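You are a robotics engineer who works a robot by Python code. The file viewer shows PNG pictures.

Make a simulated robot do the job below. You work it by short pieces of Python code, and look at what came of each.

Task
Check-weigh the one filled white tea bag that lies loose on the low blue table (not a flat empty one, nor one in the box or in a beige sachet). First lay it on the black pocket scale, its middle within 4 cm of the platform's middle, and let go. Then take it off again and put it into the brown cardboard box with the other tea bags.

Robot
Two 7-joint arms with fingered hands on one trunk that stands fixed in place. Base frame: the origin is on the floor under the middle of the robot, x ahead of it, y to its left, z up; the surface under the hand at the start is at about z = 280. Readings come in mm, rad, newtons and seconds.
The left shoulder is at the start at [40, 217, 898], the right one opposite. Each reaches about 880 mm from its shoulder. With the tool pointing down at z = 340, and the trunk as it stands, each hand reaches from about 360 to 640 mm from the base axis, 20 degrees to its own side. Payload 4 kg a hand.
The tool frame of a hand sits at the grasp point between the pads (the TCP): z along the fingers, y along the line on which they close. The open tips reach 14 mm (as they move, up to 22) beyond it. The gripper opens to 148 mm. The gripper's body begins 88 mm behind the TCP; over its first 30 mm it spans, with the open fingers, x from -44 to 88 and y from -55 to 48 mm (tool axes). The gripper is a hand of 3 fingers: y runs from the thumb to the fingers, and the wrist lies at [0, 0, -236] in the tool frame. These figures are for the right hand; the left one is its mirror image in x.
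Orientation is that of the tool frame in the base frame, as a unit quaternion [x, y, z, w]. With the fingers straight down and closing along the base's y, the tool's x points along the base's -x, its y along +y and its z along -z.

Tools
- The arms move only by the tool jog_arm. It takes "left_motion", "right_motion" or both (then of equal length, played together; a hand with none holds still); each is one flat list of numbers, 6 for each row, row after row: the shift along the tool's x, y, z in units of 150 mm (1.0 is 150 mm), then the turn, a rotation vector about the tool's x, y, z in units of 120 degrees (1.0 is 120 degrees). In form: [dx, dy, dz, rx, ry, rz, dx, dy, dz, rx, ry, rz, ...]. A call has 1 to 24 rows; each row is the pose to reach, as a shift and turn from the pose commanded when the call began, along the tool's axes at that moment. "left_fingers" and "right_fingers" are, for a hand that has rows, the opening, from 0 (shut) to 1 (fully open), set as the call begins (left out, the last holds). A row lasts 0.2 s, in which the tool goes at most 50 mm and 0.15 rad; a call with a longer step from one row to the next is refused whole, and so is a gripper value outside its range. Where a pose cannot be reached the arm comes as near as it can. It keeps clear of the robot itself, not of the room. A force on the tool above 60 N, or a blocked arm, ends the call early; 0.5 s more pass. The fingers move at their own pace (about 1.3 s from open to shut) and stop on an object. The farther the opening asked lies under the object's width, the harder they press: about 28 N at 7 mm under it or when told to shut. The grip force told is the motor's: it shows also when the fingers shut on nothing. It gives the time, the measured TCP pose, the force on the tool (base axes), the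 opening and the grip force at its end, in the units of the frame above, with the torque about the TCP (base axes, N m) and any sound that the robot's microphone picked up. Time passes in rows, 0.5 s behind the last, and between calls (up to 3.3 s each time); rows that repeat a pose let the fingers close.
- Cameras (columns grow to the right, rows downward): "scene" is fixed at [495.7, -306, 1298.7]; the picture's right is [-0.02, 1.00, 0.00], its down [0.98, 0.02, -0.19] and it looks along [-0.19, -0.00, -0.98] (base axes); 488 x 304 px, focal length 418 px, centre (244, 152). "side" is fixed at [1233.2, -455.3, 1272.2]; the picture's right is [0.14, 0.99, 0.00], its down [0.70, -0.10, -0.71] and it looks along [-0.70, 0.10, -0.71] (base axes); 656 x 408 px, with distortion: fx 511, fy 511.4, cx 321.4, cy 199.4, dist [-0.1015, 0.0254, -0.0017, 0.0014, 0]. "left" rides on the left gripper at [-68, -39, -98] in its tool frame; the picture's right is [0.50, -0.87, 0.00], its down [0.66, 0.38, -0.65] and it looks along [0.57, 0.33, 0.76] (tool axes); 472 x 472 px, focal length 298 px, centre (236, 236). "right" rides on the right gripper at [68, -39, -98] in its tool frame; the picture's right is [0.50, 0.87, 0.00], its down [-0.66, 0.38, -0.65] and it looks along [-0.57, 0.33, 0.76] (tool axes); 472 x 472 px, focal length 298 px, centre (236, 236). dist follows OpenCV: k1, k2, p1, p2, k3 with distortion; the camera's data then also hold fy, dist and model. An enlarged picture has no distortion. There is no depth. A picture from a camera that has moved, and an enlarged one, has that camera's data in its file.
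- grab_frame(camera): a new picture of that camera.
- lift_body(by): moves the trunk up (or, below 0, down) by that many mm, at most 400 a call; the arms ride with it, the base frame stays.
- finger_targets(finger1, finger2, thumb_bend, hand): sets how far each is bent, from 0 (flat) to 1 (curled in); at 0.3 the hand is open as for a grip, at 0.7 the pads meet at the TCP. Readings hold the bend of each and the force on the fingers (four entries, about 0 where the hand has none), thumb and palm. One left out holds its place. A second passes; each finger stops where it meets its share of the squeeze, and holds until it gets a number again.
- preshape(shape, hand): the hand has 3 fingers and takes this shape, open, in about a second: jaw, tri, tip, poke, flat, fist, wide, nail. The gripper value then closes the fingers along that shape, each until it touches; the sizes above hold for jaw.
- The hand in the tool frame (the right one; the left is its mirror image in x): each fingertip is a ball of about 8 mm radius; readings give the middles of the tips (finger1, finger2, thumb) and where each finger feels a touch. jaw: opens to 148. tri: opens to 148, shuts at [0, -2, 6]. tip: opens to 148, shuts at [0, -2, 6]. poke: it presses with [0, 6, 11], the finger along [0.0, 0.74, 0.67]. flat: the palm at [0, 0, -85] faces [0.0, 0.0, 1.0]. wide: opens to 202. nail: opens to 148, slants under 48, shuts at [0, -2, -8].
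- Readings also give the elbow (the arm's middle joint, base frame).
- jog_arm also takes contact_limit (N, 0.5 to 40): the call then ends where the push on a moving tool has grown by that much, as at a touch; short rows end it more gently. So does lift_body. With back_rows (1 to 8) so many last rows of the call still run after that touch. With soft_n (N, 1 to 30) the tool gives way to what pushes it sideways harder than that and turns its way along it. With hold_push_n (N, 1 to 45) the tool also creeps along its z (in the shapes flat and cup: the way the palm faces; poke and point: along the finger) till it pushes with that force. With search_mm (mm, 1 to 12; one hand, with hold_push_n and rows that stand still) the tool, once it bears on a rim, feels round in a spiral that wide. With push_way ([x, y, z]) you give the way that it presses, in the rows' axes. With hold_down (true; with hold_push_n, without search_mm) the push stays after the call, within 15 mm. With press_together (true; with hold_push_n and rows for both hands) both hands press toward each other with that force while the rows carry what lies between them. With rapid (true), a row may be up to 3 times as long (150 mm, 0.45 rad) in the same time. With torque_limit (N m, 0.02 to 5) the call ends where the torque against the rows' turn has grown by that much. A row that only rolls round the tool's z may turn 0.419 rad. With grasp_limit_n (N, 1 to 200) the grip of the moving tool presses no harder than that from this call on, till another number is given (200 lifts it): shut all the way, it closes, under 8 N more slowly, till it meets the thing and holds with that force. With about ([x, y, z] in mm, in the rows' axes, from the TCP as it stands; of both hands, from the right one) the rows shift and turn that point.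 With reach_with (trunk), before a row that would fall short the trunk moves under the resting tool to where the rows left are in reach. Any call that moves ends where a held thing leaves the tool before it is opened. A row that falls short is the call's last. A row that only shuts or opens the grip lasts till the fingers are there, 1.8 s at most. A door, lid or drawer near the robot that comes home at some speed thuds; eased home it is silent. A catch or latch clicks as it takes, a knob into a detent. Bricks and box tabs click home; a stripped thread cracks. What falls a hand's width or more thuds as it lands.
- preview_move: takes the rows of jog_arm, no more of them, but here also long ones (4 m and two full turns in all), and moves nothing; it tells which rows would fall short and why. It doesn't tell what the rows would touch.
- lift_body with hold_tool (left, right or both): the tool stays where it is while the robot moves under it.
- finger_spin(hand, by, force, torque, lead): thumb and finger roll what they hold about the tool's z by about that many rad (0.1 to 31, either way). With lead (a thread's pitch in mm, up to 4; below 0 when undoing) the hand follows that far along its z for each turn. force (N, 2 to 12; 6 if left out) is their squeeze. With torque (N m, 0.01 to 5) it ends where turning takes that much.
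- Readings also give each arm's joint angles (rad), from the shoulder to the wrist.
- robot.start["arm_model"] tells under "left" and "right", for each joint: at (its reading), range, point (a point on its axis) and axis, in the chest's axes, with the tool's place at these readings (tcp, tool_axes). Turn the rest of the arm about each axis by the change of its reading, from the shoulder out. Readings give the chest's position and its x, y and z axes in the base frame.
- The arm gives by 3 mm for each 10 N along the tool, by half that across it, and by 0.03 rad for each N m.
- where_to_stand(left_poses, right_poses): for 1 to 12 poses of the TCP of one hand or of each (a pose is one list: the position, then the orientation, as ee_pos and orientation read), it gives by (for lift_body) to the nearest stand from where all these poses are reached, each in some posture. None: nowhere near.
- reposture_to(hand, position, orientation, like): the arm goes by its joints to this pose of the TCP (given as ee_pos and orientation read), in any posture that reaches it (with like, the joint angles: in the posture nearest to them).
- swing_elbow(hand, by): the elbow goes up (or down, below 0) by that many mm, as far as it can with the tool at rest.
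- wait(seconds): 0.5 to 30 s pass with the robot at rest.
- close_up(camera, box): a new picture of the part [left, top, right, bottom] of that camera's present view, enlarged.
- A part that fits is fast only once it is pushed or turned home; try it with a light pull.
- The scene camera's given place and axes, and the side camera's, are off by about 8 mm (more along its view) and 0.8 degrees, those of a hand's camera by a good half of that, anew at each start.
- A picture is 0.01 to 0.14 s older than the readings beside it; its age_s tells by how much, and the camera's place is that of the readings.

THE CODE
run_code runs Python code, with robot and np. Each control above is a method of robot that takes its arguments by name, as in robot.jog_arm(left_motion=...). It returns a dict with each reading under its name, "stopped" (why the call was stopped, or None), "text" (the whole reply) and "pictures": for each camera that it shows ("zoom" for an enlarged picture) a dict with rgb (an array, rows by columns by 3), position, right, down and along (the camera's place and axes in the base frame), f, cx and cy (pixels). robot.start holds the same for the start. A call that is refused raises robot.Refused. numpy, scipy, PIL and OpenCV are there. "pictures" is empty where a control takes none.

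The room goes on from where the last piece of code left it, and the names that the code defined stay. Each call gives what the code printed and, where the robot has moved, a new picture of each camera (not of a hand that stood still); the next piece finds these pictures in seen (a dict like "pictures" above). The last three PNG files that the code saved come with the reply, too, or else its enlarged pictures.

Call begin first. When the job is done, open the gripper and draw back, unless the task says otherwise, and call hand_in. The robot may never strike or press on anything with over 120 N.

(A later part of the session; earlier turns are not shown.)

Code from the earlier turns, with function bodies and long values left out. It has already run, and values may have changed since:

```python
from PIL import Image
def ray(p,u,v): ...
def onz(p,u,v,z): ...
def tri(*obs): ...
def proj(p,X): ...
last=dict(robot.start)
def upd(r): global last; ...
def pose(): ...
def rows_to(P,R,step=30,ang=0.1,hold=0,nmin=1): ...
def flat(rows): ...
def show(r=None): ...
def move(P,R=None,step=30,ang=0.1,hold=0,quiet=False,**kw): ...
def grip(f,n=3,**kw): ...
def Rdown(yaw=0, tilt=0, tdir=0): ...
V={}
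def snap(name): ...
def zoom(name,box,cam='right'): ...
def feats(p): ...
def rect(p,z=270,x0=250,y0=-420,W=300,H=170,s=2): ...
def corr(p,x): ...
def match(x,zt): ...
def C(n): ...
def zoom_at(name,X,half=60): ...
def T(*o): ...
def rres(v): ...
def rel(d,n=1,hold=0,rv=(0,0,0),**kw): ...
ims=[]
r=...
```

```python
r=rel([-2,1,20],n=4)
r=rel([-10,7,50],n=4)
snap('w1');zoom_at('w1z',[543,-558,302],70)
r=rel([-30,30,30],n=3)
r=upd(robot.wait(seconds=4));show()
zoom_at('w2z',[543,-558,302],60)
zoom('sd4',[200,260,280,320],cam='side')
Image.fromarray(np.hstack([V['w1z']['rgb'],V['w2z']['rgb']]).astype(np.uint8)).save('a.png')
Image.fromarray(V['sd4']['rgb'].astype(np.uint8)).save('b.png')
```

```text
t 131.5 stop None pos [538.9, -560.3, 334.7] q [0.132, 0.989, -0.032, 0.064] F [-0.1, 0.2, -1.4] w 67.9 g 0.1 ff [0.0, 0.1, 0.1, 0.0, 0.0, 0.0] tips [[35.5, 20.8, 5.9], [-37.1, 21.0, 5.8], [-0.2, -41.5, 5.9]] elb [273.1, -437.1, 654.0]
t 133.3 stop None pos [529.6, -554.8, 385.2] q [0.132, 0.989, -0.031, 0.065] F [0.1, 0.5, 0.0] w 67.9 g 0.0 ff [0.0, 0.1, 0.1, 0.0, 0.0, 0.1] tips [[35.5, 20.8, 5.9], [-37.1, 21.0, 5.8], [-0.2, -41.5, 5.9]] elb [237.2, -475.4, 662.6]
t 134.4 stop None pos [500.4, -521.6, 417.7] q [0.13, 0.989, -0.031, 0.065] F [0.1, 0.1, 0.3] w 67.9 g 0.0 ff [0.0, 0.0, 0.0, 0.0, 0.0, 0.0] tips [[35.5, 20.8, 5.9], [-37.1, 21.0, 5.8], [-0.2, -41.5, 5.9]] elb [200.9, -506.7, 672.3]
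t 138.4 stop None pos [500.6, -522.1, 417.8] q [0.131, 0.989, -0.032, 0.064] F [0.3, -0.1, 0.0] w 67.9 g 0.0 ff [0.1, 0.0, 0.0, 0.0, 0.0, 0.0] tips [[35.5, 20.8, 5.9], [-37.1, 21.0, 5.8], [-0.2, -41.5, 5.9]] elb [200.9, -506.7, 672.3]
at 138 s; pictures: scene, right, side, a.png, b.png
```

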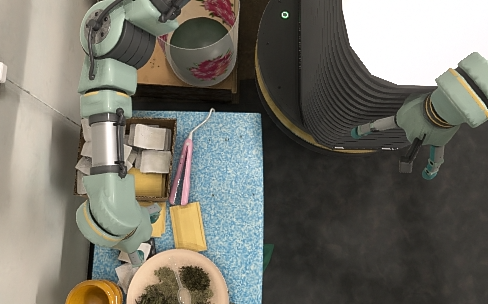

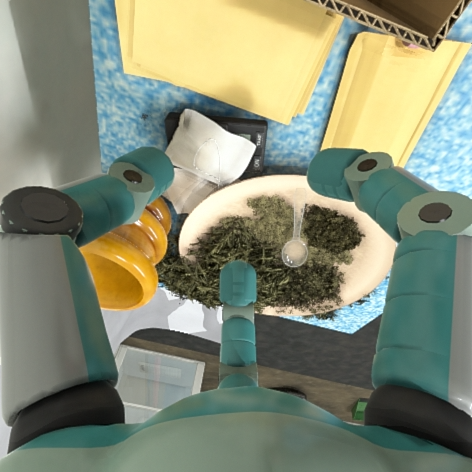

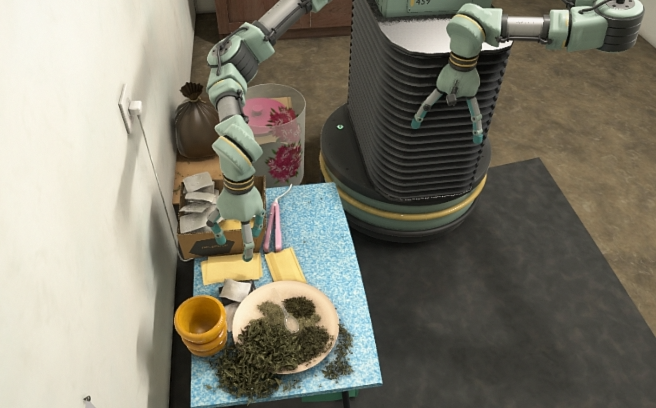

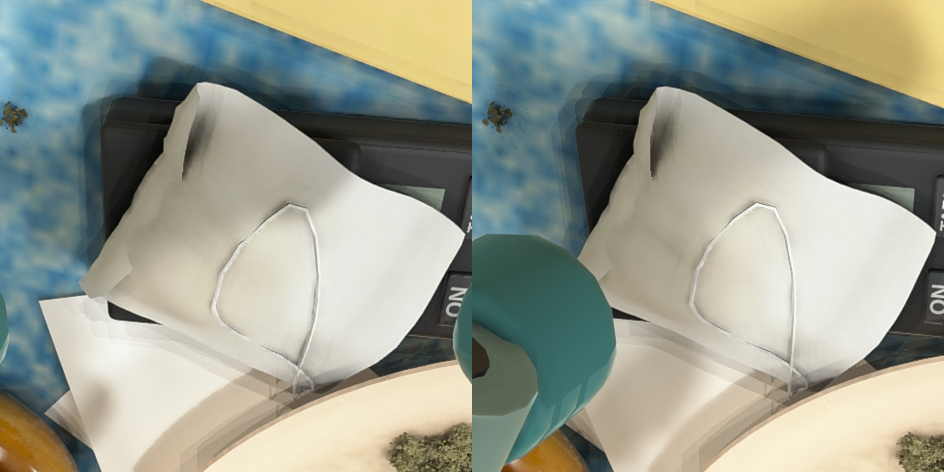

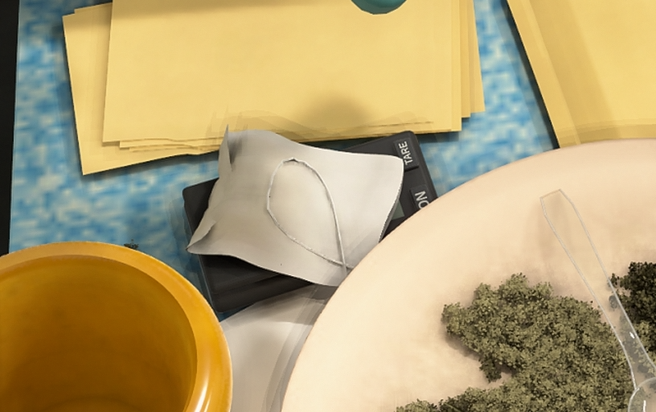

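```python
move([535,-545,405],Rdown(60,8,-33),ang=0.14)
zoom_at('w3z',[543,-558,302],70)
move([520,-550,405],Rdown(-85,8,-33),ang=0.14)
zoom_at('w4z',[543,-558,302],70)
Image.fromarray(np.hstack([V['w3z']['rgb'],V['w4z']['rgb']]).astype(np.uint8)).save('a.png')
for z in (300,305,310):
    c=np.array([onz(C('w1z'),u,v,z) for u,v in [(203,82),(465,235),(322,392),(80,288)]]);print(z,c[:,:2].ravel(),c.mean(0))
```

```text
t 140.9 stop None pos [533.1, -548.0, 405.9] q [-0.5, 0.863, -0.062, 0.033] F [-0.2, 0.2, 0.4] w 67.9 g 0.1 ff [0.1, 0.0, 0.0, 0.0, 0.1, 0.0] tips [[35.5, 20.8, 5.9], [-37.1, 21.0, 5.8], [-0.2, -41.5, 5.9]] elb [236.7, -481.5, 671.1]
t 145.3 stop None pos [520.3, -548.8, 403.6] q [0.676, 0.734, 0.009, 0.067] F [-0.2, 0.3, -0.6] w 67.9 g 0.0 ff [0.0, 0.0, 0.0, 0.0, 0.0, 0.0] tips [[35.5, 20.8, 5.9], [-37.1, 21.0, 5.8], [-0.2, -41.5, 5.9]] elb [226.1, -484.1, 664.6]
300 [ 516.03 -572.3   529.48 -514.91  575.56 -528.92  566.3  -587.32] [ 546.84 -550.86  300.  ]
305 [ 513.95 -572.23  527.04 -516.38  571.89 -530.01  562.88 -586.84] [ 543.94 -551.37  305.  ]
310 [ 511.88 -572.15  524.61 -517.84  568.22 -531.1   559.46 -586.37] [ 541.04 -551.87  310.  ]
at 145 s; pictures: scene, right, side, a.png
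```

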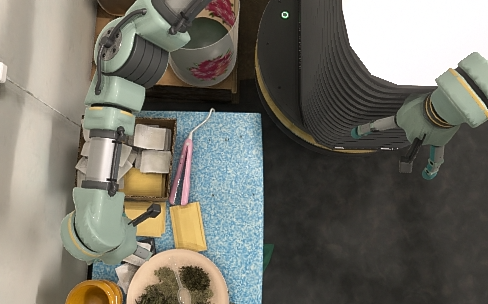

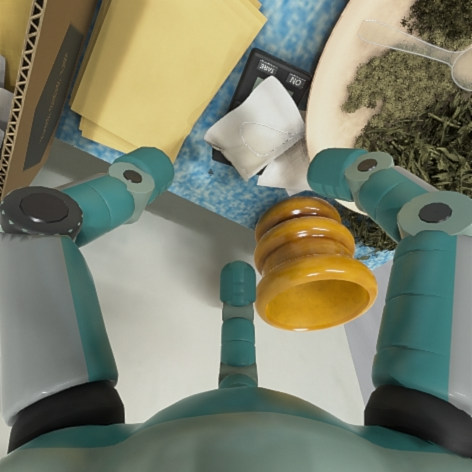

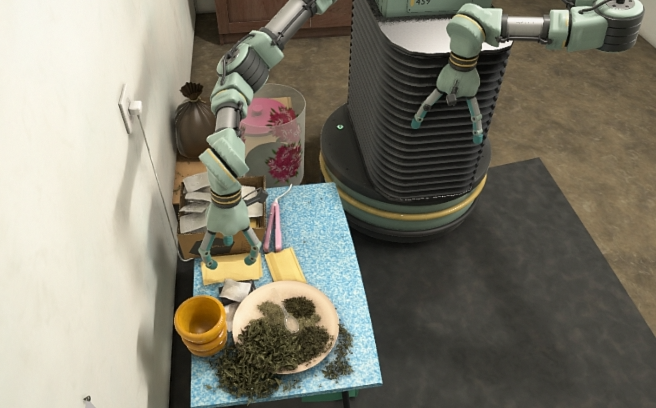

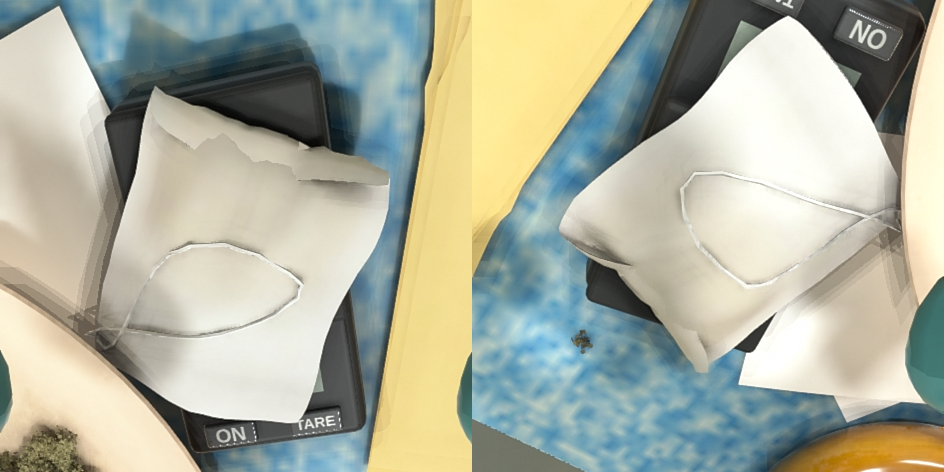

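```python
cA=T(('w1z',465,235),('w3z',303,421),('w4z',788-472,16));cD=T(('w1z',203,82),('w3z',389,178),('w4z',559-472,229));cC=T(('w1z',80,288),('w3z',155,86),('w4z',704-472,373))
print(cA,cD,cC)
print('string end',T(('w1z',296,397),('w3z',87,332),('w4z',899-472,229)))
print('string top',T(('w1z',291,204),('w3z',302,286),('w4z',695-472,172)),T(('w1z',212,312),('w3z',200,243),('w4z',749-472,285)))
print('plat',T(('w1z',103,118),('w3z',314,68),('w4z',587-472,297)),T(('w1z',110,317),('w3z',106,115),('w4z',750-472,351)))
print('ON',T(('w1z',455,303),('w3z',231,434),('w4z',867-472,36)))
```

```text
(array([ 528.13, -514.91,  300.09]), array([1.2, 1.5, 0.9])) (array([ 513.03, -572.24,  306.63]), array([0.2, 0.3, 0.2])) (array([ 560.71, -586.64,  306.49]), array([0.9, 1.7, 1.1]))
string end (array([ 578.12, -534.38,  299.81]), array([0.8, 0.5, 0.5]))
string top (array([ 530.48, -548.87,  303.39]), array([1.9, 1.7, 1.6])) (array([ 551.56, -559.05,  313.71]), array([1.9, 2.3, 1.5]))
plat (array([ 529.88, -589.44,  295.73]), array([0.2, 0.9, 0.7])) (array([ 571.86, -579.88,  297.63]), array([1.1, 1. , 0.6]))
ON (array([ 544.87, -509.32,  297.11]), array([1. , 0.7, 0.7]))
at 145 s; pictures: none, as the robot has not moved
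```

```python
K=[575,-530,302]
move([545,-510,385],Rdown(-95,8,-33),ang=0.14)
zoom_at('k1',K,42)
move([520,-560,380],Rdown(15,8,-33),ang=0.14)
zoom_at('k2',K,42)
Image.fromarray(np.hstack([V['k1']['rgb'],V['k2']['rgb']]).astype(np.uint8)).save('a.png')
```

```text
t 146.1 stop None pos [544.8, -509.8, 387.0] q [0.734, 0.675, 0.017, 0.068] F [0.7, 0.7, -0.5] w 67.9 g 0.0 ff [0.0, 0.0, 0.0, 0.0, 0.1, 0.1] tips [[35.5, 20.8, 5.9], [-37.1, 21.0, 5.8], [-0.2, -41.5, 5.9]] elb [243.5, -458.8, 649.2]
t 149.3 stop None pos [520.8, -559.8, 379.2] q [-0.131, 0.989, -0.045, 0.055] F [0.5, -0.8, -1.2] w 67.9 g 0.0 ff [0.0, 0.0, 0.0, 0.0, 0.0, 0.1] tips [[35.5, 20.8, 5.9], [-37.1, 21.0, 5.8], [-0.2, -41.5, 5.9]] elb [230.8, -479.1, 660.9]
at 149 s; pictures: scene, right, side, a.png
```

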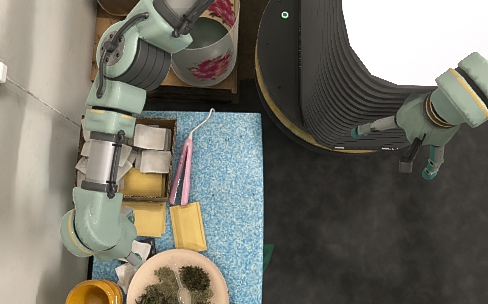

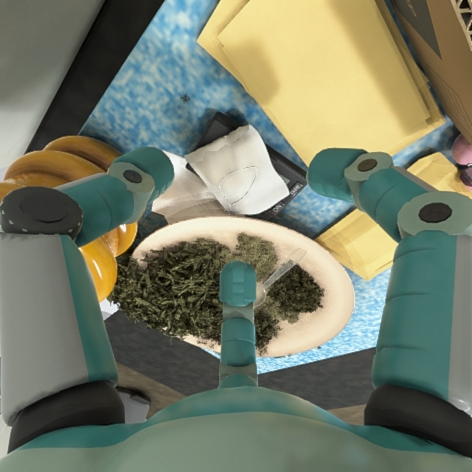

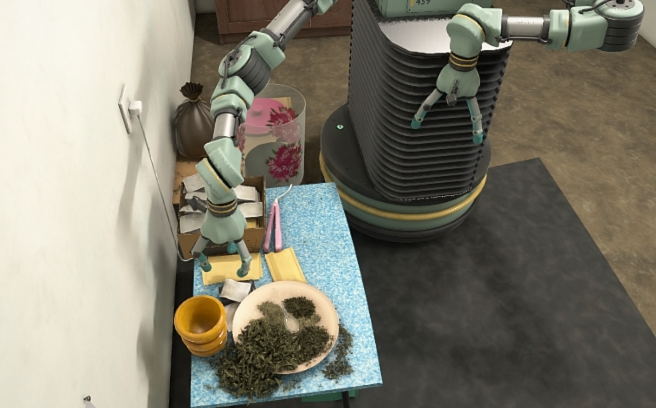

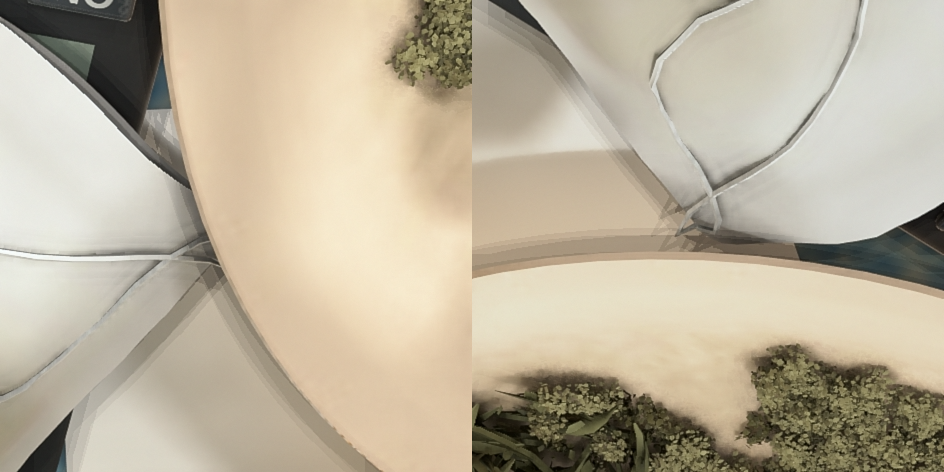

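```python
Rs=Rdown(-15,8.3,-33);PS=np.array([541.5,-554.5])
move([*PS,360],Rs,step=15,right_fingers=0.41)
move([*PS,335],Rs,step=8)
p=pose()[0];print(p)
snap('p0');zoom('sd4',[200,250,280,320],cam='side');zoom('g2z',[120,80,360,320])
```

```text
t 151.1 stop None pos [541.7, -555.1, 358.8] q [0.131, 0.989, -0.03, 0.066] F [-0.1, -0.1, 0.2] w 60.3 g 0.1 ff [0.0, 0.1, 0.0, 0.0, 0.1, 0.0] tips [[32.8, 18.9, 6.2], [-33.2, 19.1, 6.4], [-0.6, -39.4, 6.2]] elb [256.7, -451.0, 655.6]
t 152.1 stop None pos [539.7, -553.6, 336.3] q [0.13, 0.989, -0.03, 0.066] F [0.9, 0.2, 0.0] w 60.3 g 0.1 ff [0.0, 0.0, 0.0, 0.0, 0.0, 0.0] tips [[32.8, 18.9, 6.2], [-33.2, 19.1, 6.4], [-0.6, -39.4, 6.2]] elb [269.4, -438.6, 652.9]
[ 539.7 -553.6  336.3]
at 152 s; pictures: scene, right, side, 248_zoom.png, 249_zoom.png
```

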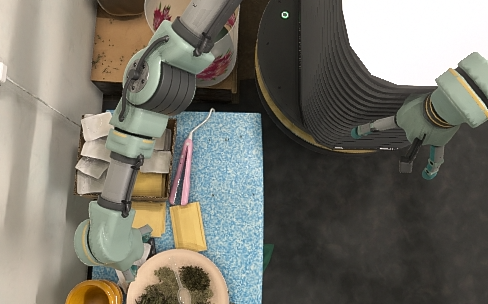

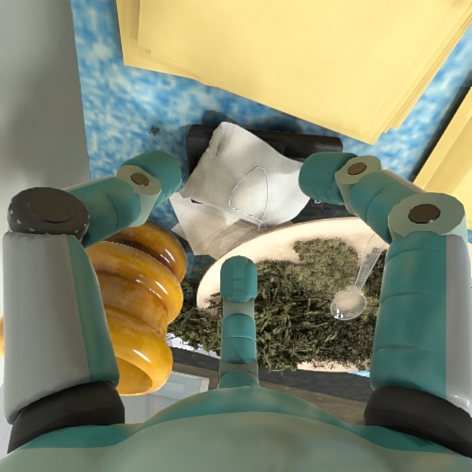

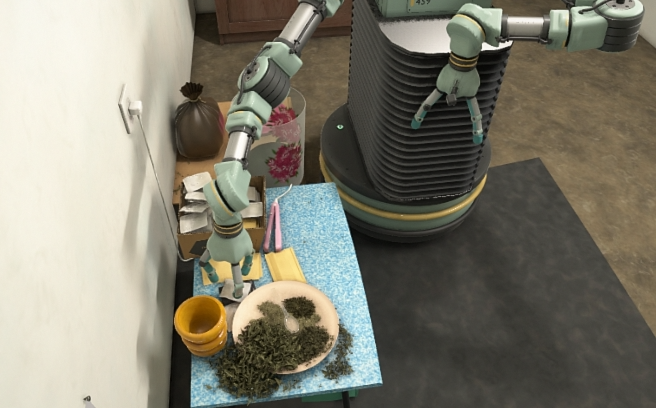

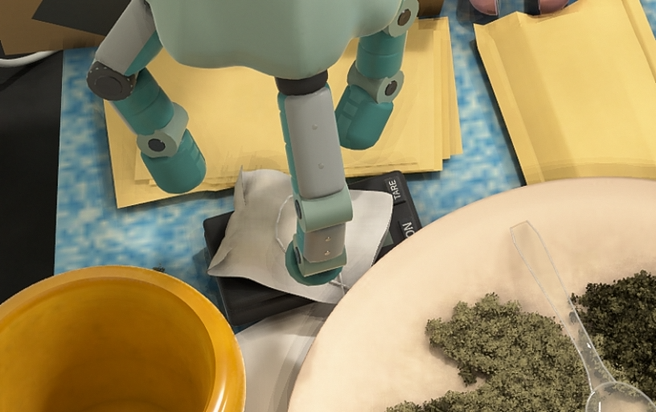

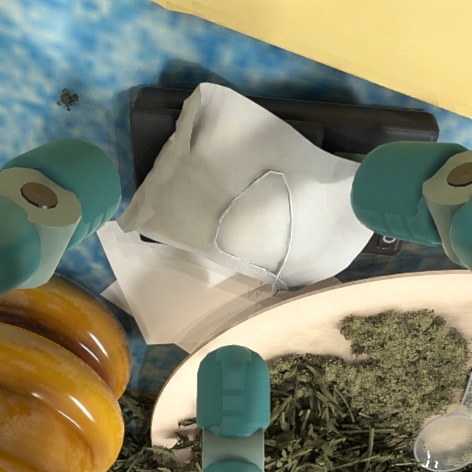

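```python
rel([0.5,-1.5,-14],n=5,contact_limit=1.5)
p=pose()[0]
d=np.array([541.3,-555.5,316.0])-p;print(d)
if not last['stopped']: rel(d,n=3,contact_limit=1.5)
snap('p0');zoom('sd4',[200,250,280,320],cam='side');zoom('g2z',[120,80,360,320])
```

```text
t 154.3 stop None pos [541.1, -555.0, 319.7] q [0.131, 0.989, -0.03, 0.066] F [-0.3, 0.1, 0.4] w 60.3 g 0.0 ff [0.1, 0.0, 0.1, 0.1, 0.0, 0.1] tips [[32.8, 18.9, 6.2], [-33.2, 19.1, 6.4], [-0.6, -39.4, 6.2]] elb [283.5, -423.7, 654.0]
[ 0.2 -0.5 -3.7]
t 155.2 stop None pos [542.2, -555.5, 317.9] q [0.13, 0.989, -0.031, 0.065] F [0.2, 0.4, 0.5] w 60.3 g 0.0 ff [0.0, 0.0, 0.1, 0.1, 0.1, 0.1] tips [[32.8, 18.9, 6.2], [-33.2, 19.1, 6.4], [-0.6, -39.4, 6.2]] elb [288.0, -418.3, 657.1]
at 155 s; pictures: scene, right, side, 254_zoom.png, 255_zoom.png
```

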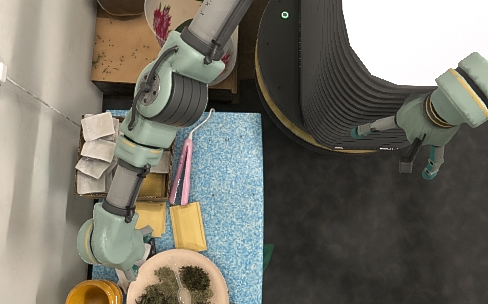

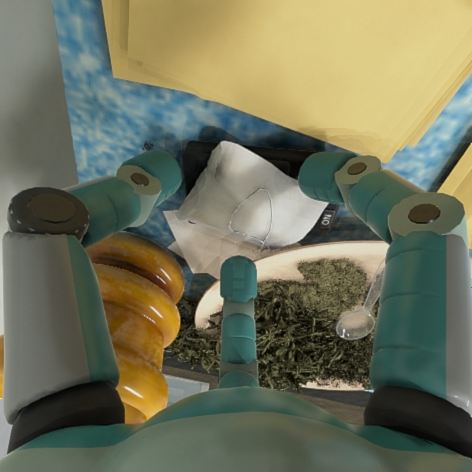

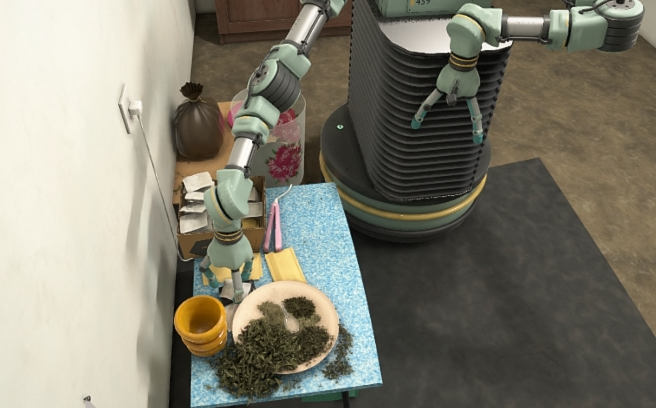

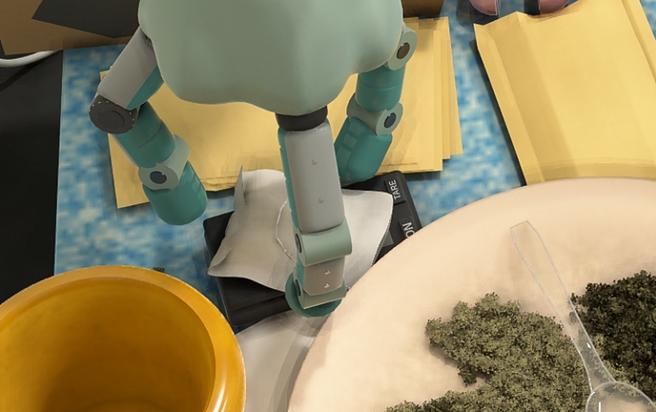

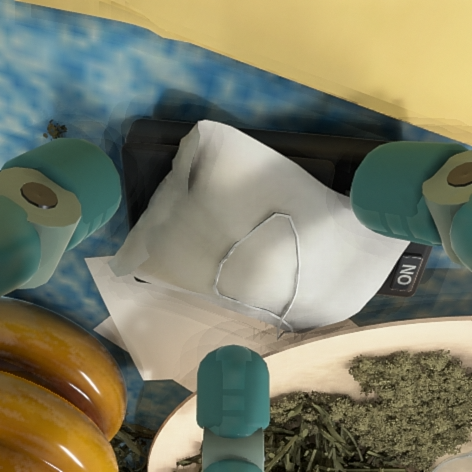

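```python
ims=[]
rel([-0.5,0,-1.5],n=2,hold=1,right_fingers=0.32,grasp_limit_n=4)
ims.append(zoom('t',[130,90,350,310])['rgb'])
for f in (0.24,0.16,0.08):
    r=grip(f,n=4)
    ims.append(zoom('t',[130,90,350,310])['rgb'])
    if np.linalg.norm(r['right_ft_force'])>4: break
while len(ims)<4: ims.append(ims[-1]*0)
zoom('sd4',[200,250,280,320],cam='side')
Image.fromarray(np.vstack([np.hstack(ims[:2]),np.hstack(ims[2:])]).astype(np.uint8)).save('a.png')
Image.fromarray(V['sd4']['rgb'].astype(np.uint8)).save('b.png')
```

```text
t 156.7 stop None pos [540.3, -556.0, 316.1] q [0.129, 0.989, -0.031, 0.066] F [0.5, 0.2, 0.2] w 46.6 g 0.1 ff [1.3, 0.0, 0.1, 0.0, 0.0, 0.0] tips [[26.4, 14.4, 6.8], [-28.2, 16.1, 5.8], [0.1, -32.1, 6.1]] elb [287.2, -418.9, 653.7]
t 158.2 stop None pos [540.3, -555.9, 315.7] q [0.129, 0.989, -0.031, 0.066] F [0.7, 0.3, 0.8] w 33.5 g 1.0 ff [0.1, 0.0, 0.0, 0.0, 0.0, 0.0] tips [[17.2, 11.3, 4.2], [-18.9, 11.5, 5.0], [-0.3, -22.9, 5.8]] elb [286.8, -417.3, 657.1]
t 159.9 stop None pos [540.3, -555.9, 315.6] q [0.129, 0.989, -0.031, 0.066] F [-0.1, -0.3, 0.4] w 22.4 g 2.8 ff [0.0, 0.0, 0.0, 0.1, 0.0, 0.1] tips [[13.7, 8.3, 4.4], [-13.7, 8.0, 4.2], [0.2, -15.5, 4.2]] elb [286.8, -417.3, 657.1]
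t 160.9 stop None pos [540.3, -555.9, 315.7] q [0.129, 0.989, -0.031, 0.066] F [0.9, 0.2, 0.4] w 20.0 g 4.4 ff [0.0, 0.0, 0.1, 0.0, 0.0, 0.1] tips [[9.5, 6.7, 2.2], [-11.0, 6.8, 3.1], [-0.4, -13.8, 3.9]] elb [286.8, -417.3, 657.1]
at 161 s; pictures: scene, right, side, a.png, b.png
```

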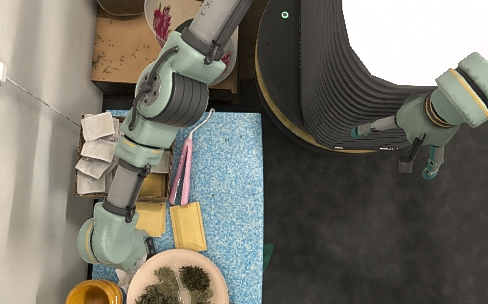

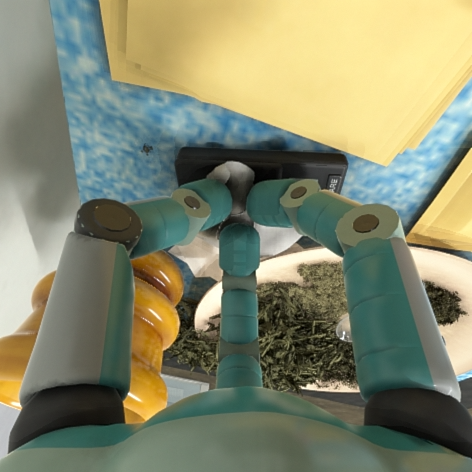

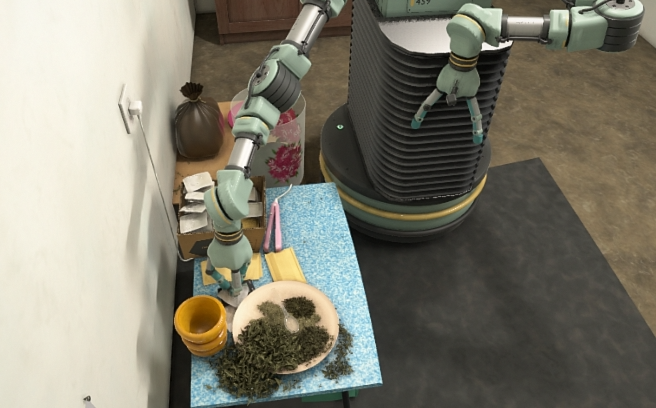

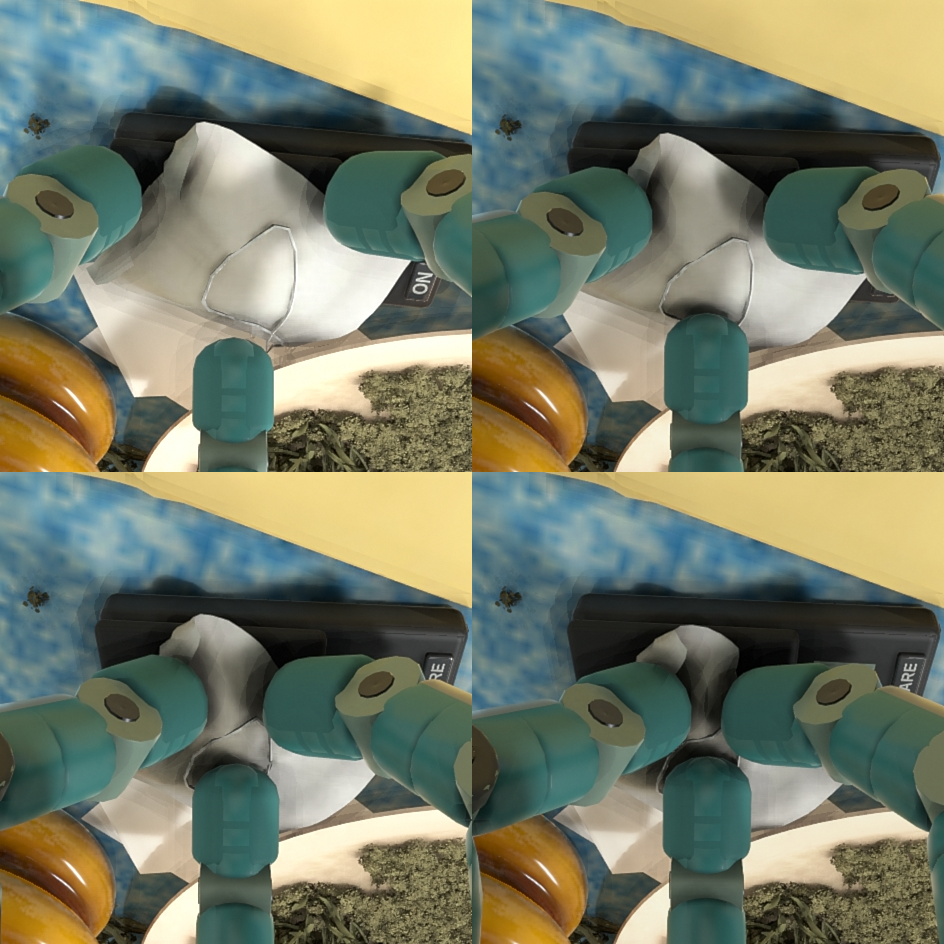

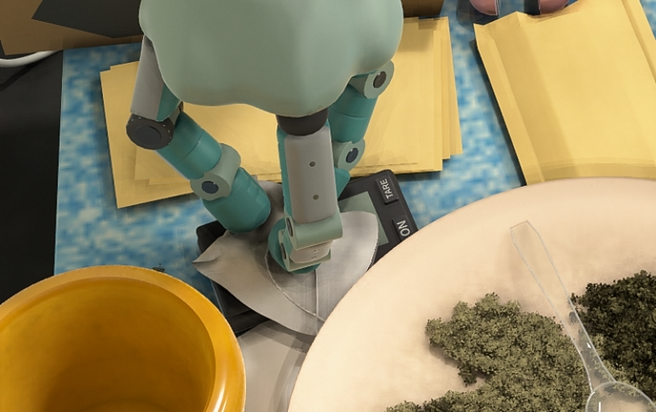

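```python
ims=[]
r=rel([-2,0,8],n=4);ims.append(zoom('t',[130,90,350,310])['rgb'])
if not r['stopped']:
    r=rel([-2,0,12],n=4);ims.append(zoom('t',[130,90,350,310])['rgb'])
zoom('sd4',[200,250,280,320],cam='side')
Image.fromarray(np.hstack(ims).astype(np.uint8)).save('a.png')
Image.fromarray(V['sd4']['rgb'].astype(np.uint8)).save('b.png')
```

```text
t 162.6 stop stopped in row 4 (right hand): the held thing left the tool; the commanded pose is now the measured one pos [538.3, -556.2, 321.0] q [0.129, 0.989, -0.031, 0.066] F [0.5, -0.4, 0.1] w 14.6 g 4.3 ff [0.0, 0.0, 0.1, 0.0, 0.1, 0.1] tips [[9.1, 4.8, 4.4], [-10.8, 5.3, 4.4], [0.1, -12.5, 5.2]] elb [275.5, -429.7, 649.4]
at 163 s; pictures: scene, right, side, a.png, b.png
```

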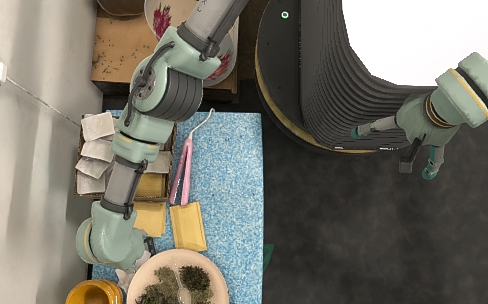

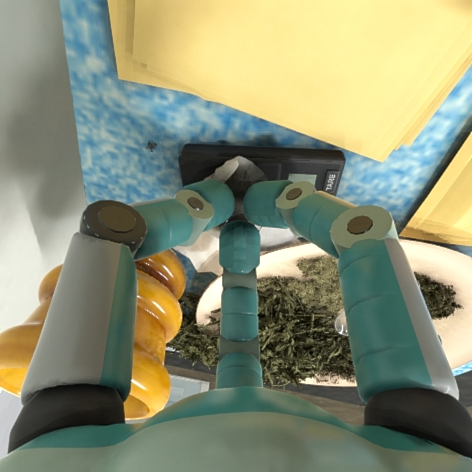

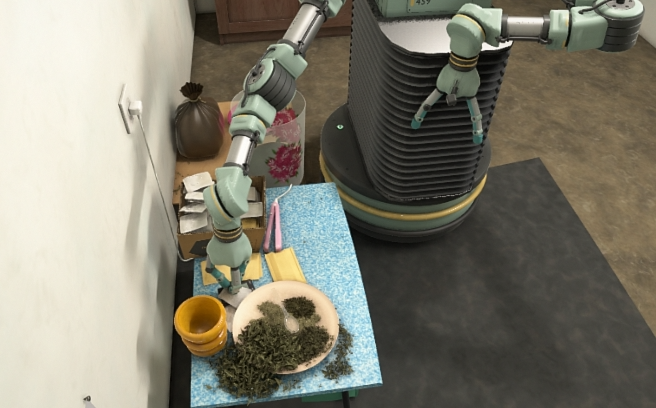

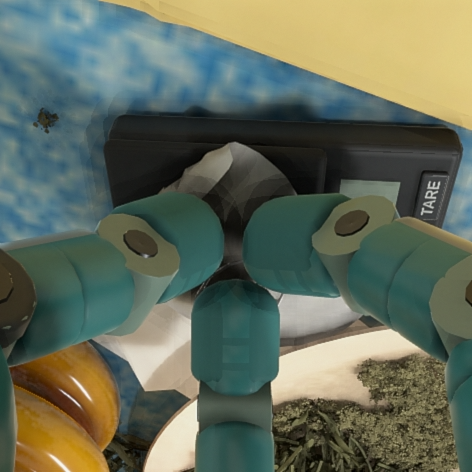

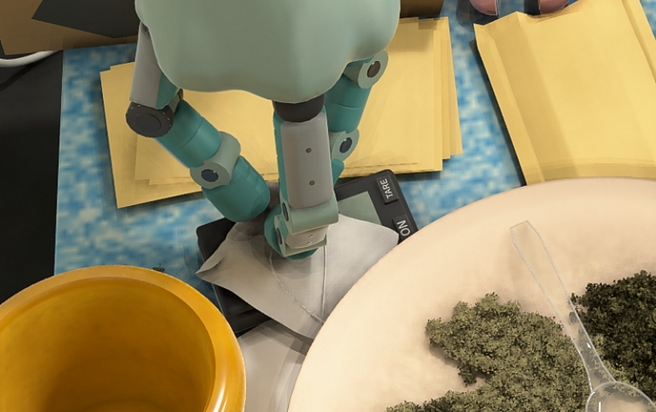

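```python
ims=[]
r=rel([1,0,-4],n=3,contact_limit=1.5);ims.append(zoom('sd4',[200,250,280,320],cam='side')['rgb'])
r=rel([-9,-3,0],n=5,contact_limit=2);ims.append(zoom('sd4',[200,250,280,320],cam='side')['rgb'])
zoom('t',[130,90,350,310])
Image.fromarray(np.hstack(ims).astype(np.uint8)).save('a.png')
Image.fromarray(V['t']['rgb'].astype(np.uint8)).save('b.png')
```

```text
t 163.6 stop None pos [539.5, -555.0, 318.7] q [0.131, 0.989, -0.029, 0.065] F [-0.1, 0.8, 0.5] w 11.0 g 0.1 ff [0.0, 0.0, 0.0, 0.1, 0.1, 0.0] tips [[11.7, 7.1, 5.7], [-12.1, 7.2, 5.5], [0.1, -14.6, 5.9]] elb [282.6, -423.6, 655.4]
t 165.2 stop None pos [530.6, -558.7, 316.5] q [0.131, 0.989, -0.03, 0.065] F [-0.4, -0.1, -1.0] w 11.0 g 0.0 ff [0.1, 0.0, 0.0, 0.0, 0.0, 0.0] tips [[11.7, 7.1, 5.7], [-12.1, 7.2, 5.5], [0.1, -14.6, 5.9]] elb [268.1, -436.4, 647.7]
at 165 s; pictures: scene, right, side, a.png, b.png
```

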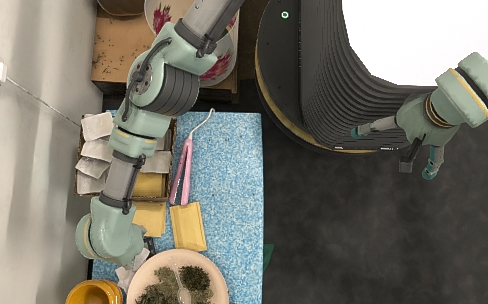

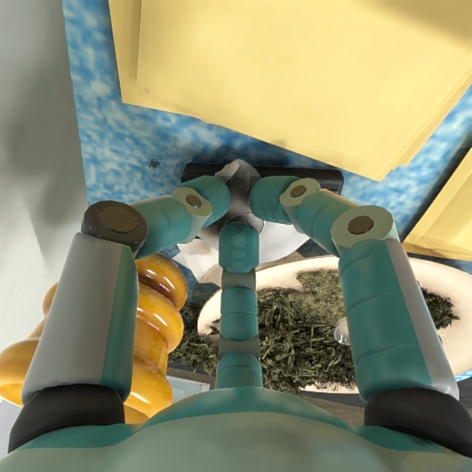

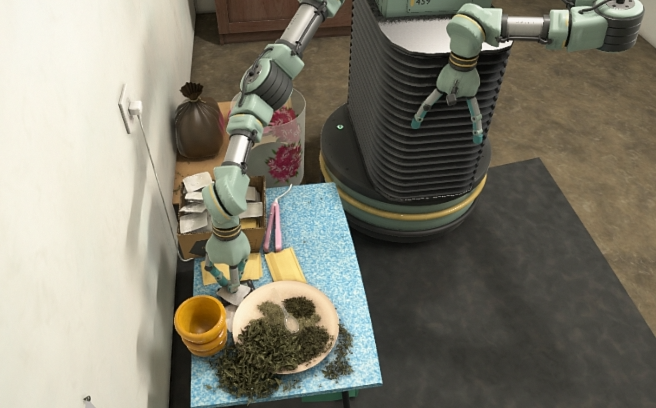

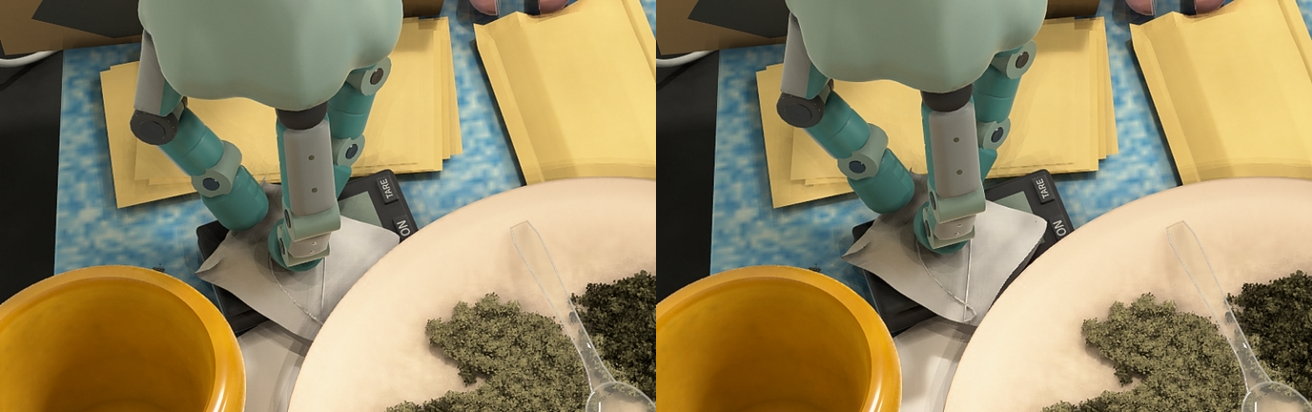

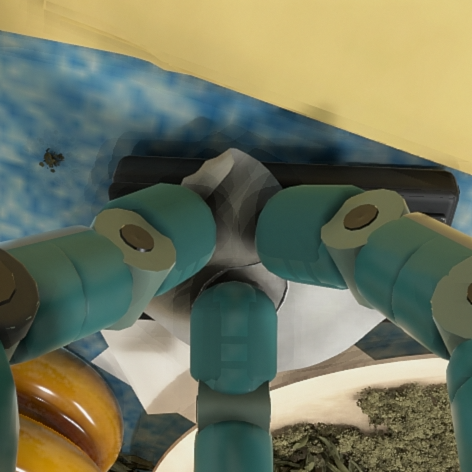

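```python
r=rel([-7,-1,0.5],n=4,contact_limit=2)
r=rel([0,0,20],n=5)
move([525,-555,385],Rdown(-15,6,-40),right_fingers=0.46)
zoom_at('w1z',[540,-558,302],70)
move([535,-545,400],Rdown(60,6,-33),ang=0.14)
zoom_at('w3z',[540,-558,302],70)
move([520,-550,400],Rdown(-85,6,-33),ang=0.14)
zoom_at('w4z',[540,-558,302],70)
Image.fromarray(np.hstack([V['w1z']['rgb'],V['w3z']['rgb'],V['w4z']['rgb']]).astype(np.uint8)).save('a.png')
```

```text
t 166.3 stop None pos [524.5, -560.6, 317.4] q [0.13, 0.989, -0.03, 0.064] F [0.2, 0.0, -0.9] w 11.0 g 0.0 ff [0.1, 0.0, 0.1, 0.1, 0.0, 0.0] tips [[11.7, 7.1, 5.7], [-12.1, 7.2, 5.5], [0.1, -14.6, 5.9]] elb [258.1, -442.3, 646.5]
t 167.7 stop None pos [525.3, -560.4, 338.6] q [0.131, 0.989, -0.031, 0.066] F [-0.3, 0.1, -0.3] w 11.0 g 0.0 ff [0.1, 0.0, 0.0, 0.0, 0.1, 0.0] tips [[11.7, 7.1, 5.7], [-12.1, 7.2, 5.5], [0.1, -14.6, 5.9]] elb [245.5, -450.8, 646.2]
t 169.1 stop None pos [526.8, -553.4, 384.8] q [0.13, 0.99, -0.027, 0.045] F [-0.3, -0.3, 0.1] w 67.3 g 0.1 ff [0.0, 0.0, 0.0, 0.0, 0.0, 0.1] tips [[36.5, 20.9, 6.5], [-35.9, 21.1, 6.1], [-0.1, -42.1, 6.0]] elb [243.6, -468.3, 666.3]
t 171.8 stop None pos [533.6, -546.2, 400.5] q [-0.501, 0.864, -0.046, 0.021] F [0.0, 0.8, 0.7] w 67.3 g 0.0 ff [0.1, 0.0, 0.0, 0.0, 0.0, 0.1] tips [[36.5, 20.9, 6.5], [-35.9, 21.1, 6.1], [-0.1, -42.1, 6.0]] elb [247.2, -470.4, 670.6]
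t 176.2 stop None pos [517.5, -551.5, 399.3] q [0.676, 0.735, 0.01, 0.051] F [0.3, -0.1, 0.2] w 67.3 g 0.1 ff [0.1, 0.1, 0.0, 0.0, 0.0, 0.0] tips [[36.5, 20.9, 6.5], [-35.9, 21.1, 6.1], [-0.1, -42.1, 6.0]] elb [229.9, -476.9, 662.6]
at 176 s; pictures: scene, right, side, a.png
```

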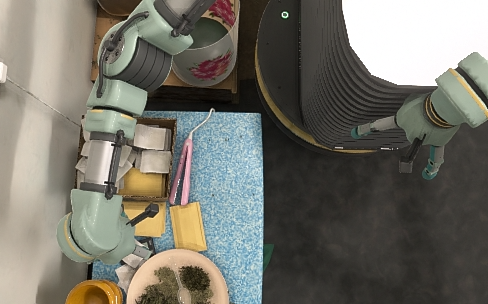

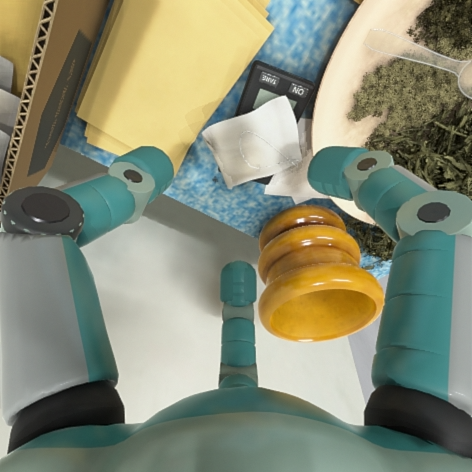

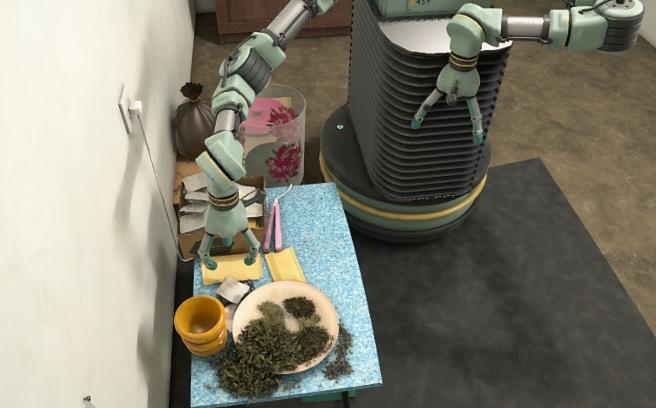

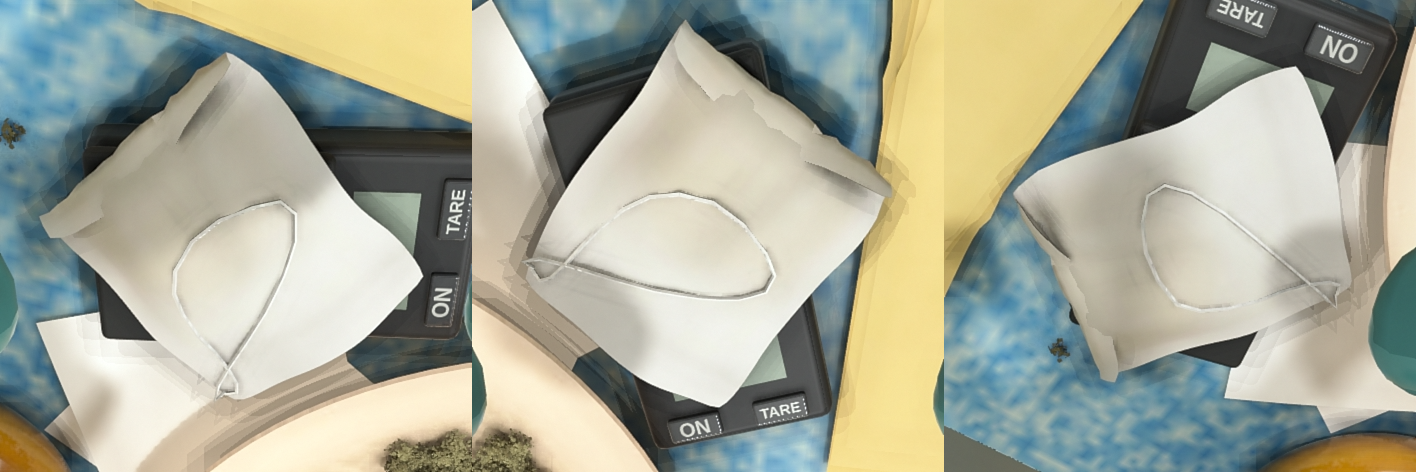

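```python
def T3(a,b,c): return T(('w1z',*a),('w3z',b[0]-472,b[1]),('w4z',c[0]-944,c[1]))
cA=T3((423,272),(728,406),(1296,66));cD=T3((228,53),(892,193),(1014,192));cC=T3((40,217),(685,19),(1115,381));cB=T3((232,399),(526,276),(1352,287))
for c in (cA,cB,cC,cD): print(c)
print('mid',np.mean([c[0] for c in (cA,cB,cC,cD)],0))
print('ON',T3((441,301),(695,428),(1338,47)),'TARE',T3((456,212),(780,409),(1240,15)))
print('plat far',T3((104,337),(545,110),(1241,366)))
print('plat near',[onz(C('w1z'),u,v,299.5) for u,v in [(86,150),(330,153),(104,337)]],[onz(C('w3z'),u-472,v,299.5) for u,v in [(755,48),(545,110)]])
print('body',[onz(C('w3z'),u-472,v,296) for u,v in [(829,414),(655,447)]],[onz(C('w4z'),u-944,v,296) for u,v in [(1397,18),(1127,130)]])
Image.fromarray(np.hstack([rect(C(n),z=300,x0=480,y0=-620,W=130,H=130,s=4) for n in('w1z','w3z','w4z')])).save('top.png')
```

```text
(array([ 536.34, -518.24,  300.12]), array([0.6, 1.4, 1.1]))
(array([ 580.64, -547.58,  300.56]), array([0.6, 0.8, 0.7]))
(array([ 546.5 , -597.1 ,  304.89]), array([0.6, 1.7, 2.2]))
(array([ 504.1 , -568.64,  304.74]), array([0.6, 0.3, 0.4]))
mid [ 541.89 -557.89  302.58]
ON (array([ 543.23, -511.08,  296.9 ]), array([0.7, 0.3, 0.5])) TARE (array([ 523.16, -517.06,  297.57]), array([0.6, 0.5, 0.2]))
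plat far (array([ 574.42, -580.04,  298.47]), array([0.6, 1.2, 0.9]))
plat near [array([ 532.1 , -591.27,  299.5 ]), array([ 518.66, -545.17,  299.5 ]), array([ 574.38, -580.16,  299.5 ])] [array([ 532.11, -592.44,  299.5 ]), array([ 573.13, -580.8 ,  299.5 ])]
body [array([ 511.35, -516.04,  296.  ]), array([ 552.82, -505.2 ,  296.  ])] [array([ 548.89, -500.53,  296.  ]), array([ 518.33, -547.62,  296.  ])]
at 176 s; pictures: top.png
```

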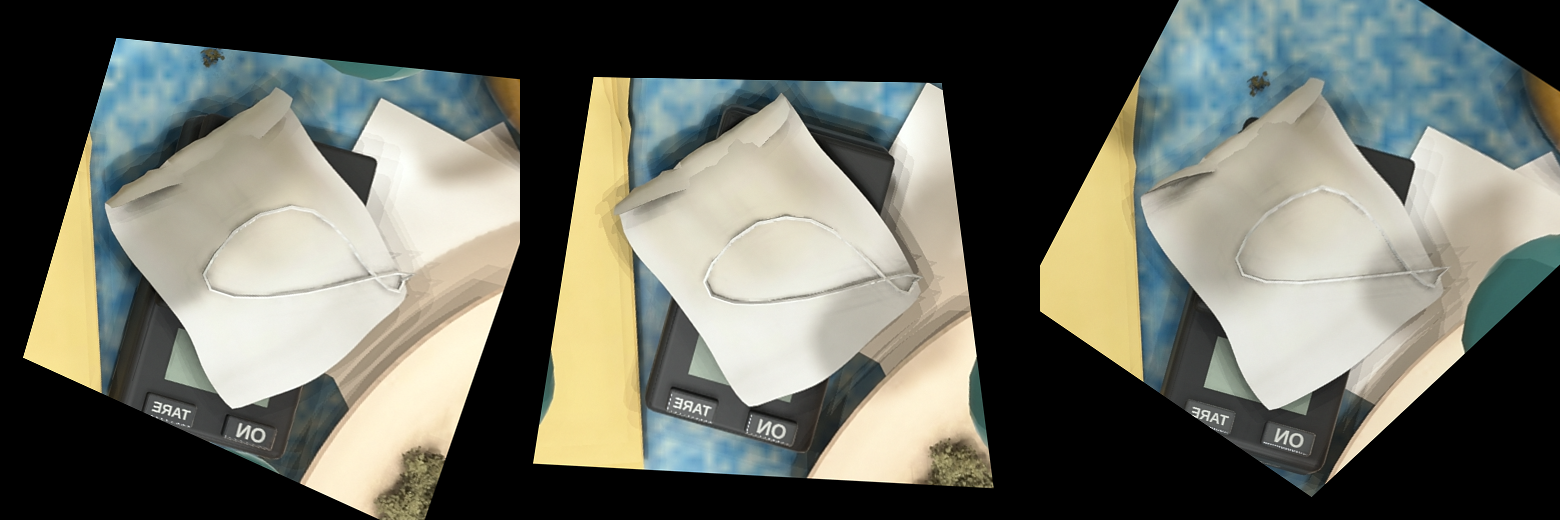

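```python
move([535,-555,375],Rdown(10,8.4,-33),ang=0.14,right_fingers=0.15)
move([541,-558.5,335],Rdown(10,8.4,-33),step=10)
p=pose()[0];rel(np.array([541,-558.5,322])-p,n=4,contact_limit=1.5)
p=pose()[0];rel(np.array([541,-558.5,317.5])-p,n=3,contact_limit=1.5)
ims=[zoom('sd4',[200,250,280,320],cam='side')['rgb']]
zoom('t',[130,90,350,310])
```

```text
t 179.4 stop None pos [535.7, -553.7, 374.4] q [-0.087, 0.993, -0.045, 0.058] F [0.0, 0.6, 0.0] w 22.0 g 0.0 ff [0.0, 0.0, 0.1, 0.1, 0.1, 0.1] tips [[16.5, 10.3, 5.6], [-15.4, 8.9, 6.6], [0.3, -19.2, 6.2]] elb [245.7, -463.5, 659.3]
t 181.7 stop None pos [541.4, -557.8, 335.1] q [-0.086, 0.994, -0.045, 0.059] F [0.3, 0.5, -0.5] w 22.0 g 0.1 ff [0.0, 0.1, 0.0, 0.0, 0.1, 0.0] tips [[16.5, 10.3, 5.6], [-15.4, 8.9, 6.6], [0.3, -19.2, 6.2]] elb [272.9, -437.0, 656.6]
t 183.0 stop None pos [540.2, -557.9, 323.0] q [-0.086, 0.994, -0.045, 0.059] F [-0.5, 0.6, 0.1] w 22.0 g 0.1 ff [0.0, 0.0, 0.0, 0.0, 0.1, 0.0] tips [[16.5, 10.3, 5.6], [-15.4, 8.9, 6.6], [0.3, -19.2, 6.2]] elb [279.8, -427.1, 653.3]
t 184.2 stop None pos [541.4, -560.1, 317.9] q [-0.086, 0.994, -0.045, 0.059] F [0.2, 0.7, -0.3] w 22.0 g 0.0 ff [0.1, 0.0, 0.0, 0.0, 0.0, 0.1] tips [[16.5, 10.3, 5.6], [-15.4, 8.9, 6.6], [0.3, -19.2, 6.2]] elb [291.3, -416.9, 656.7]
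at 184 s; pictures: scene, right, side, 293_zoom.png, 294_zoom.png
```

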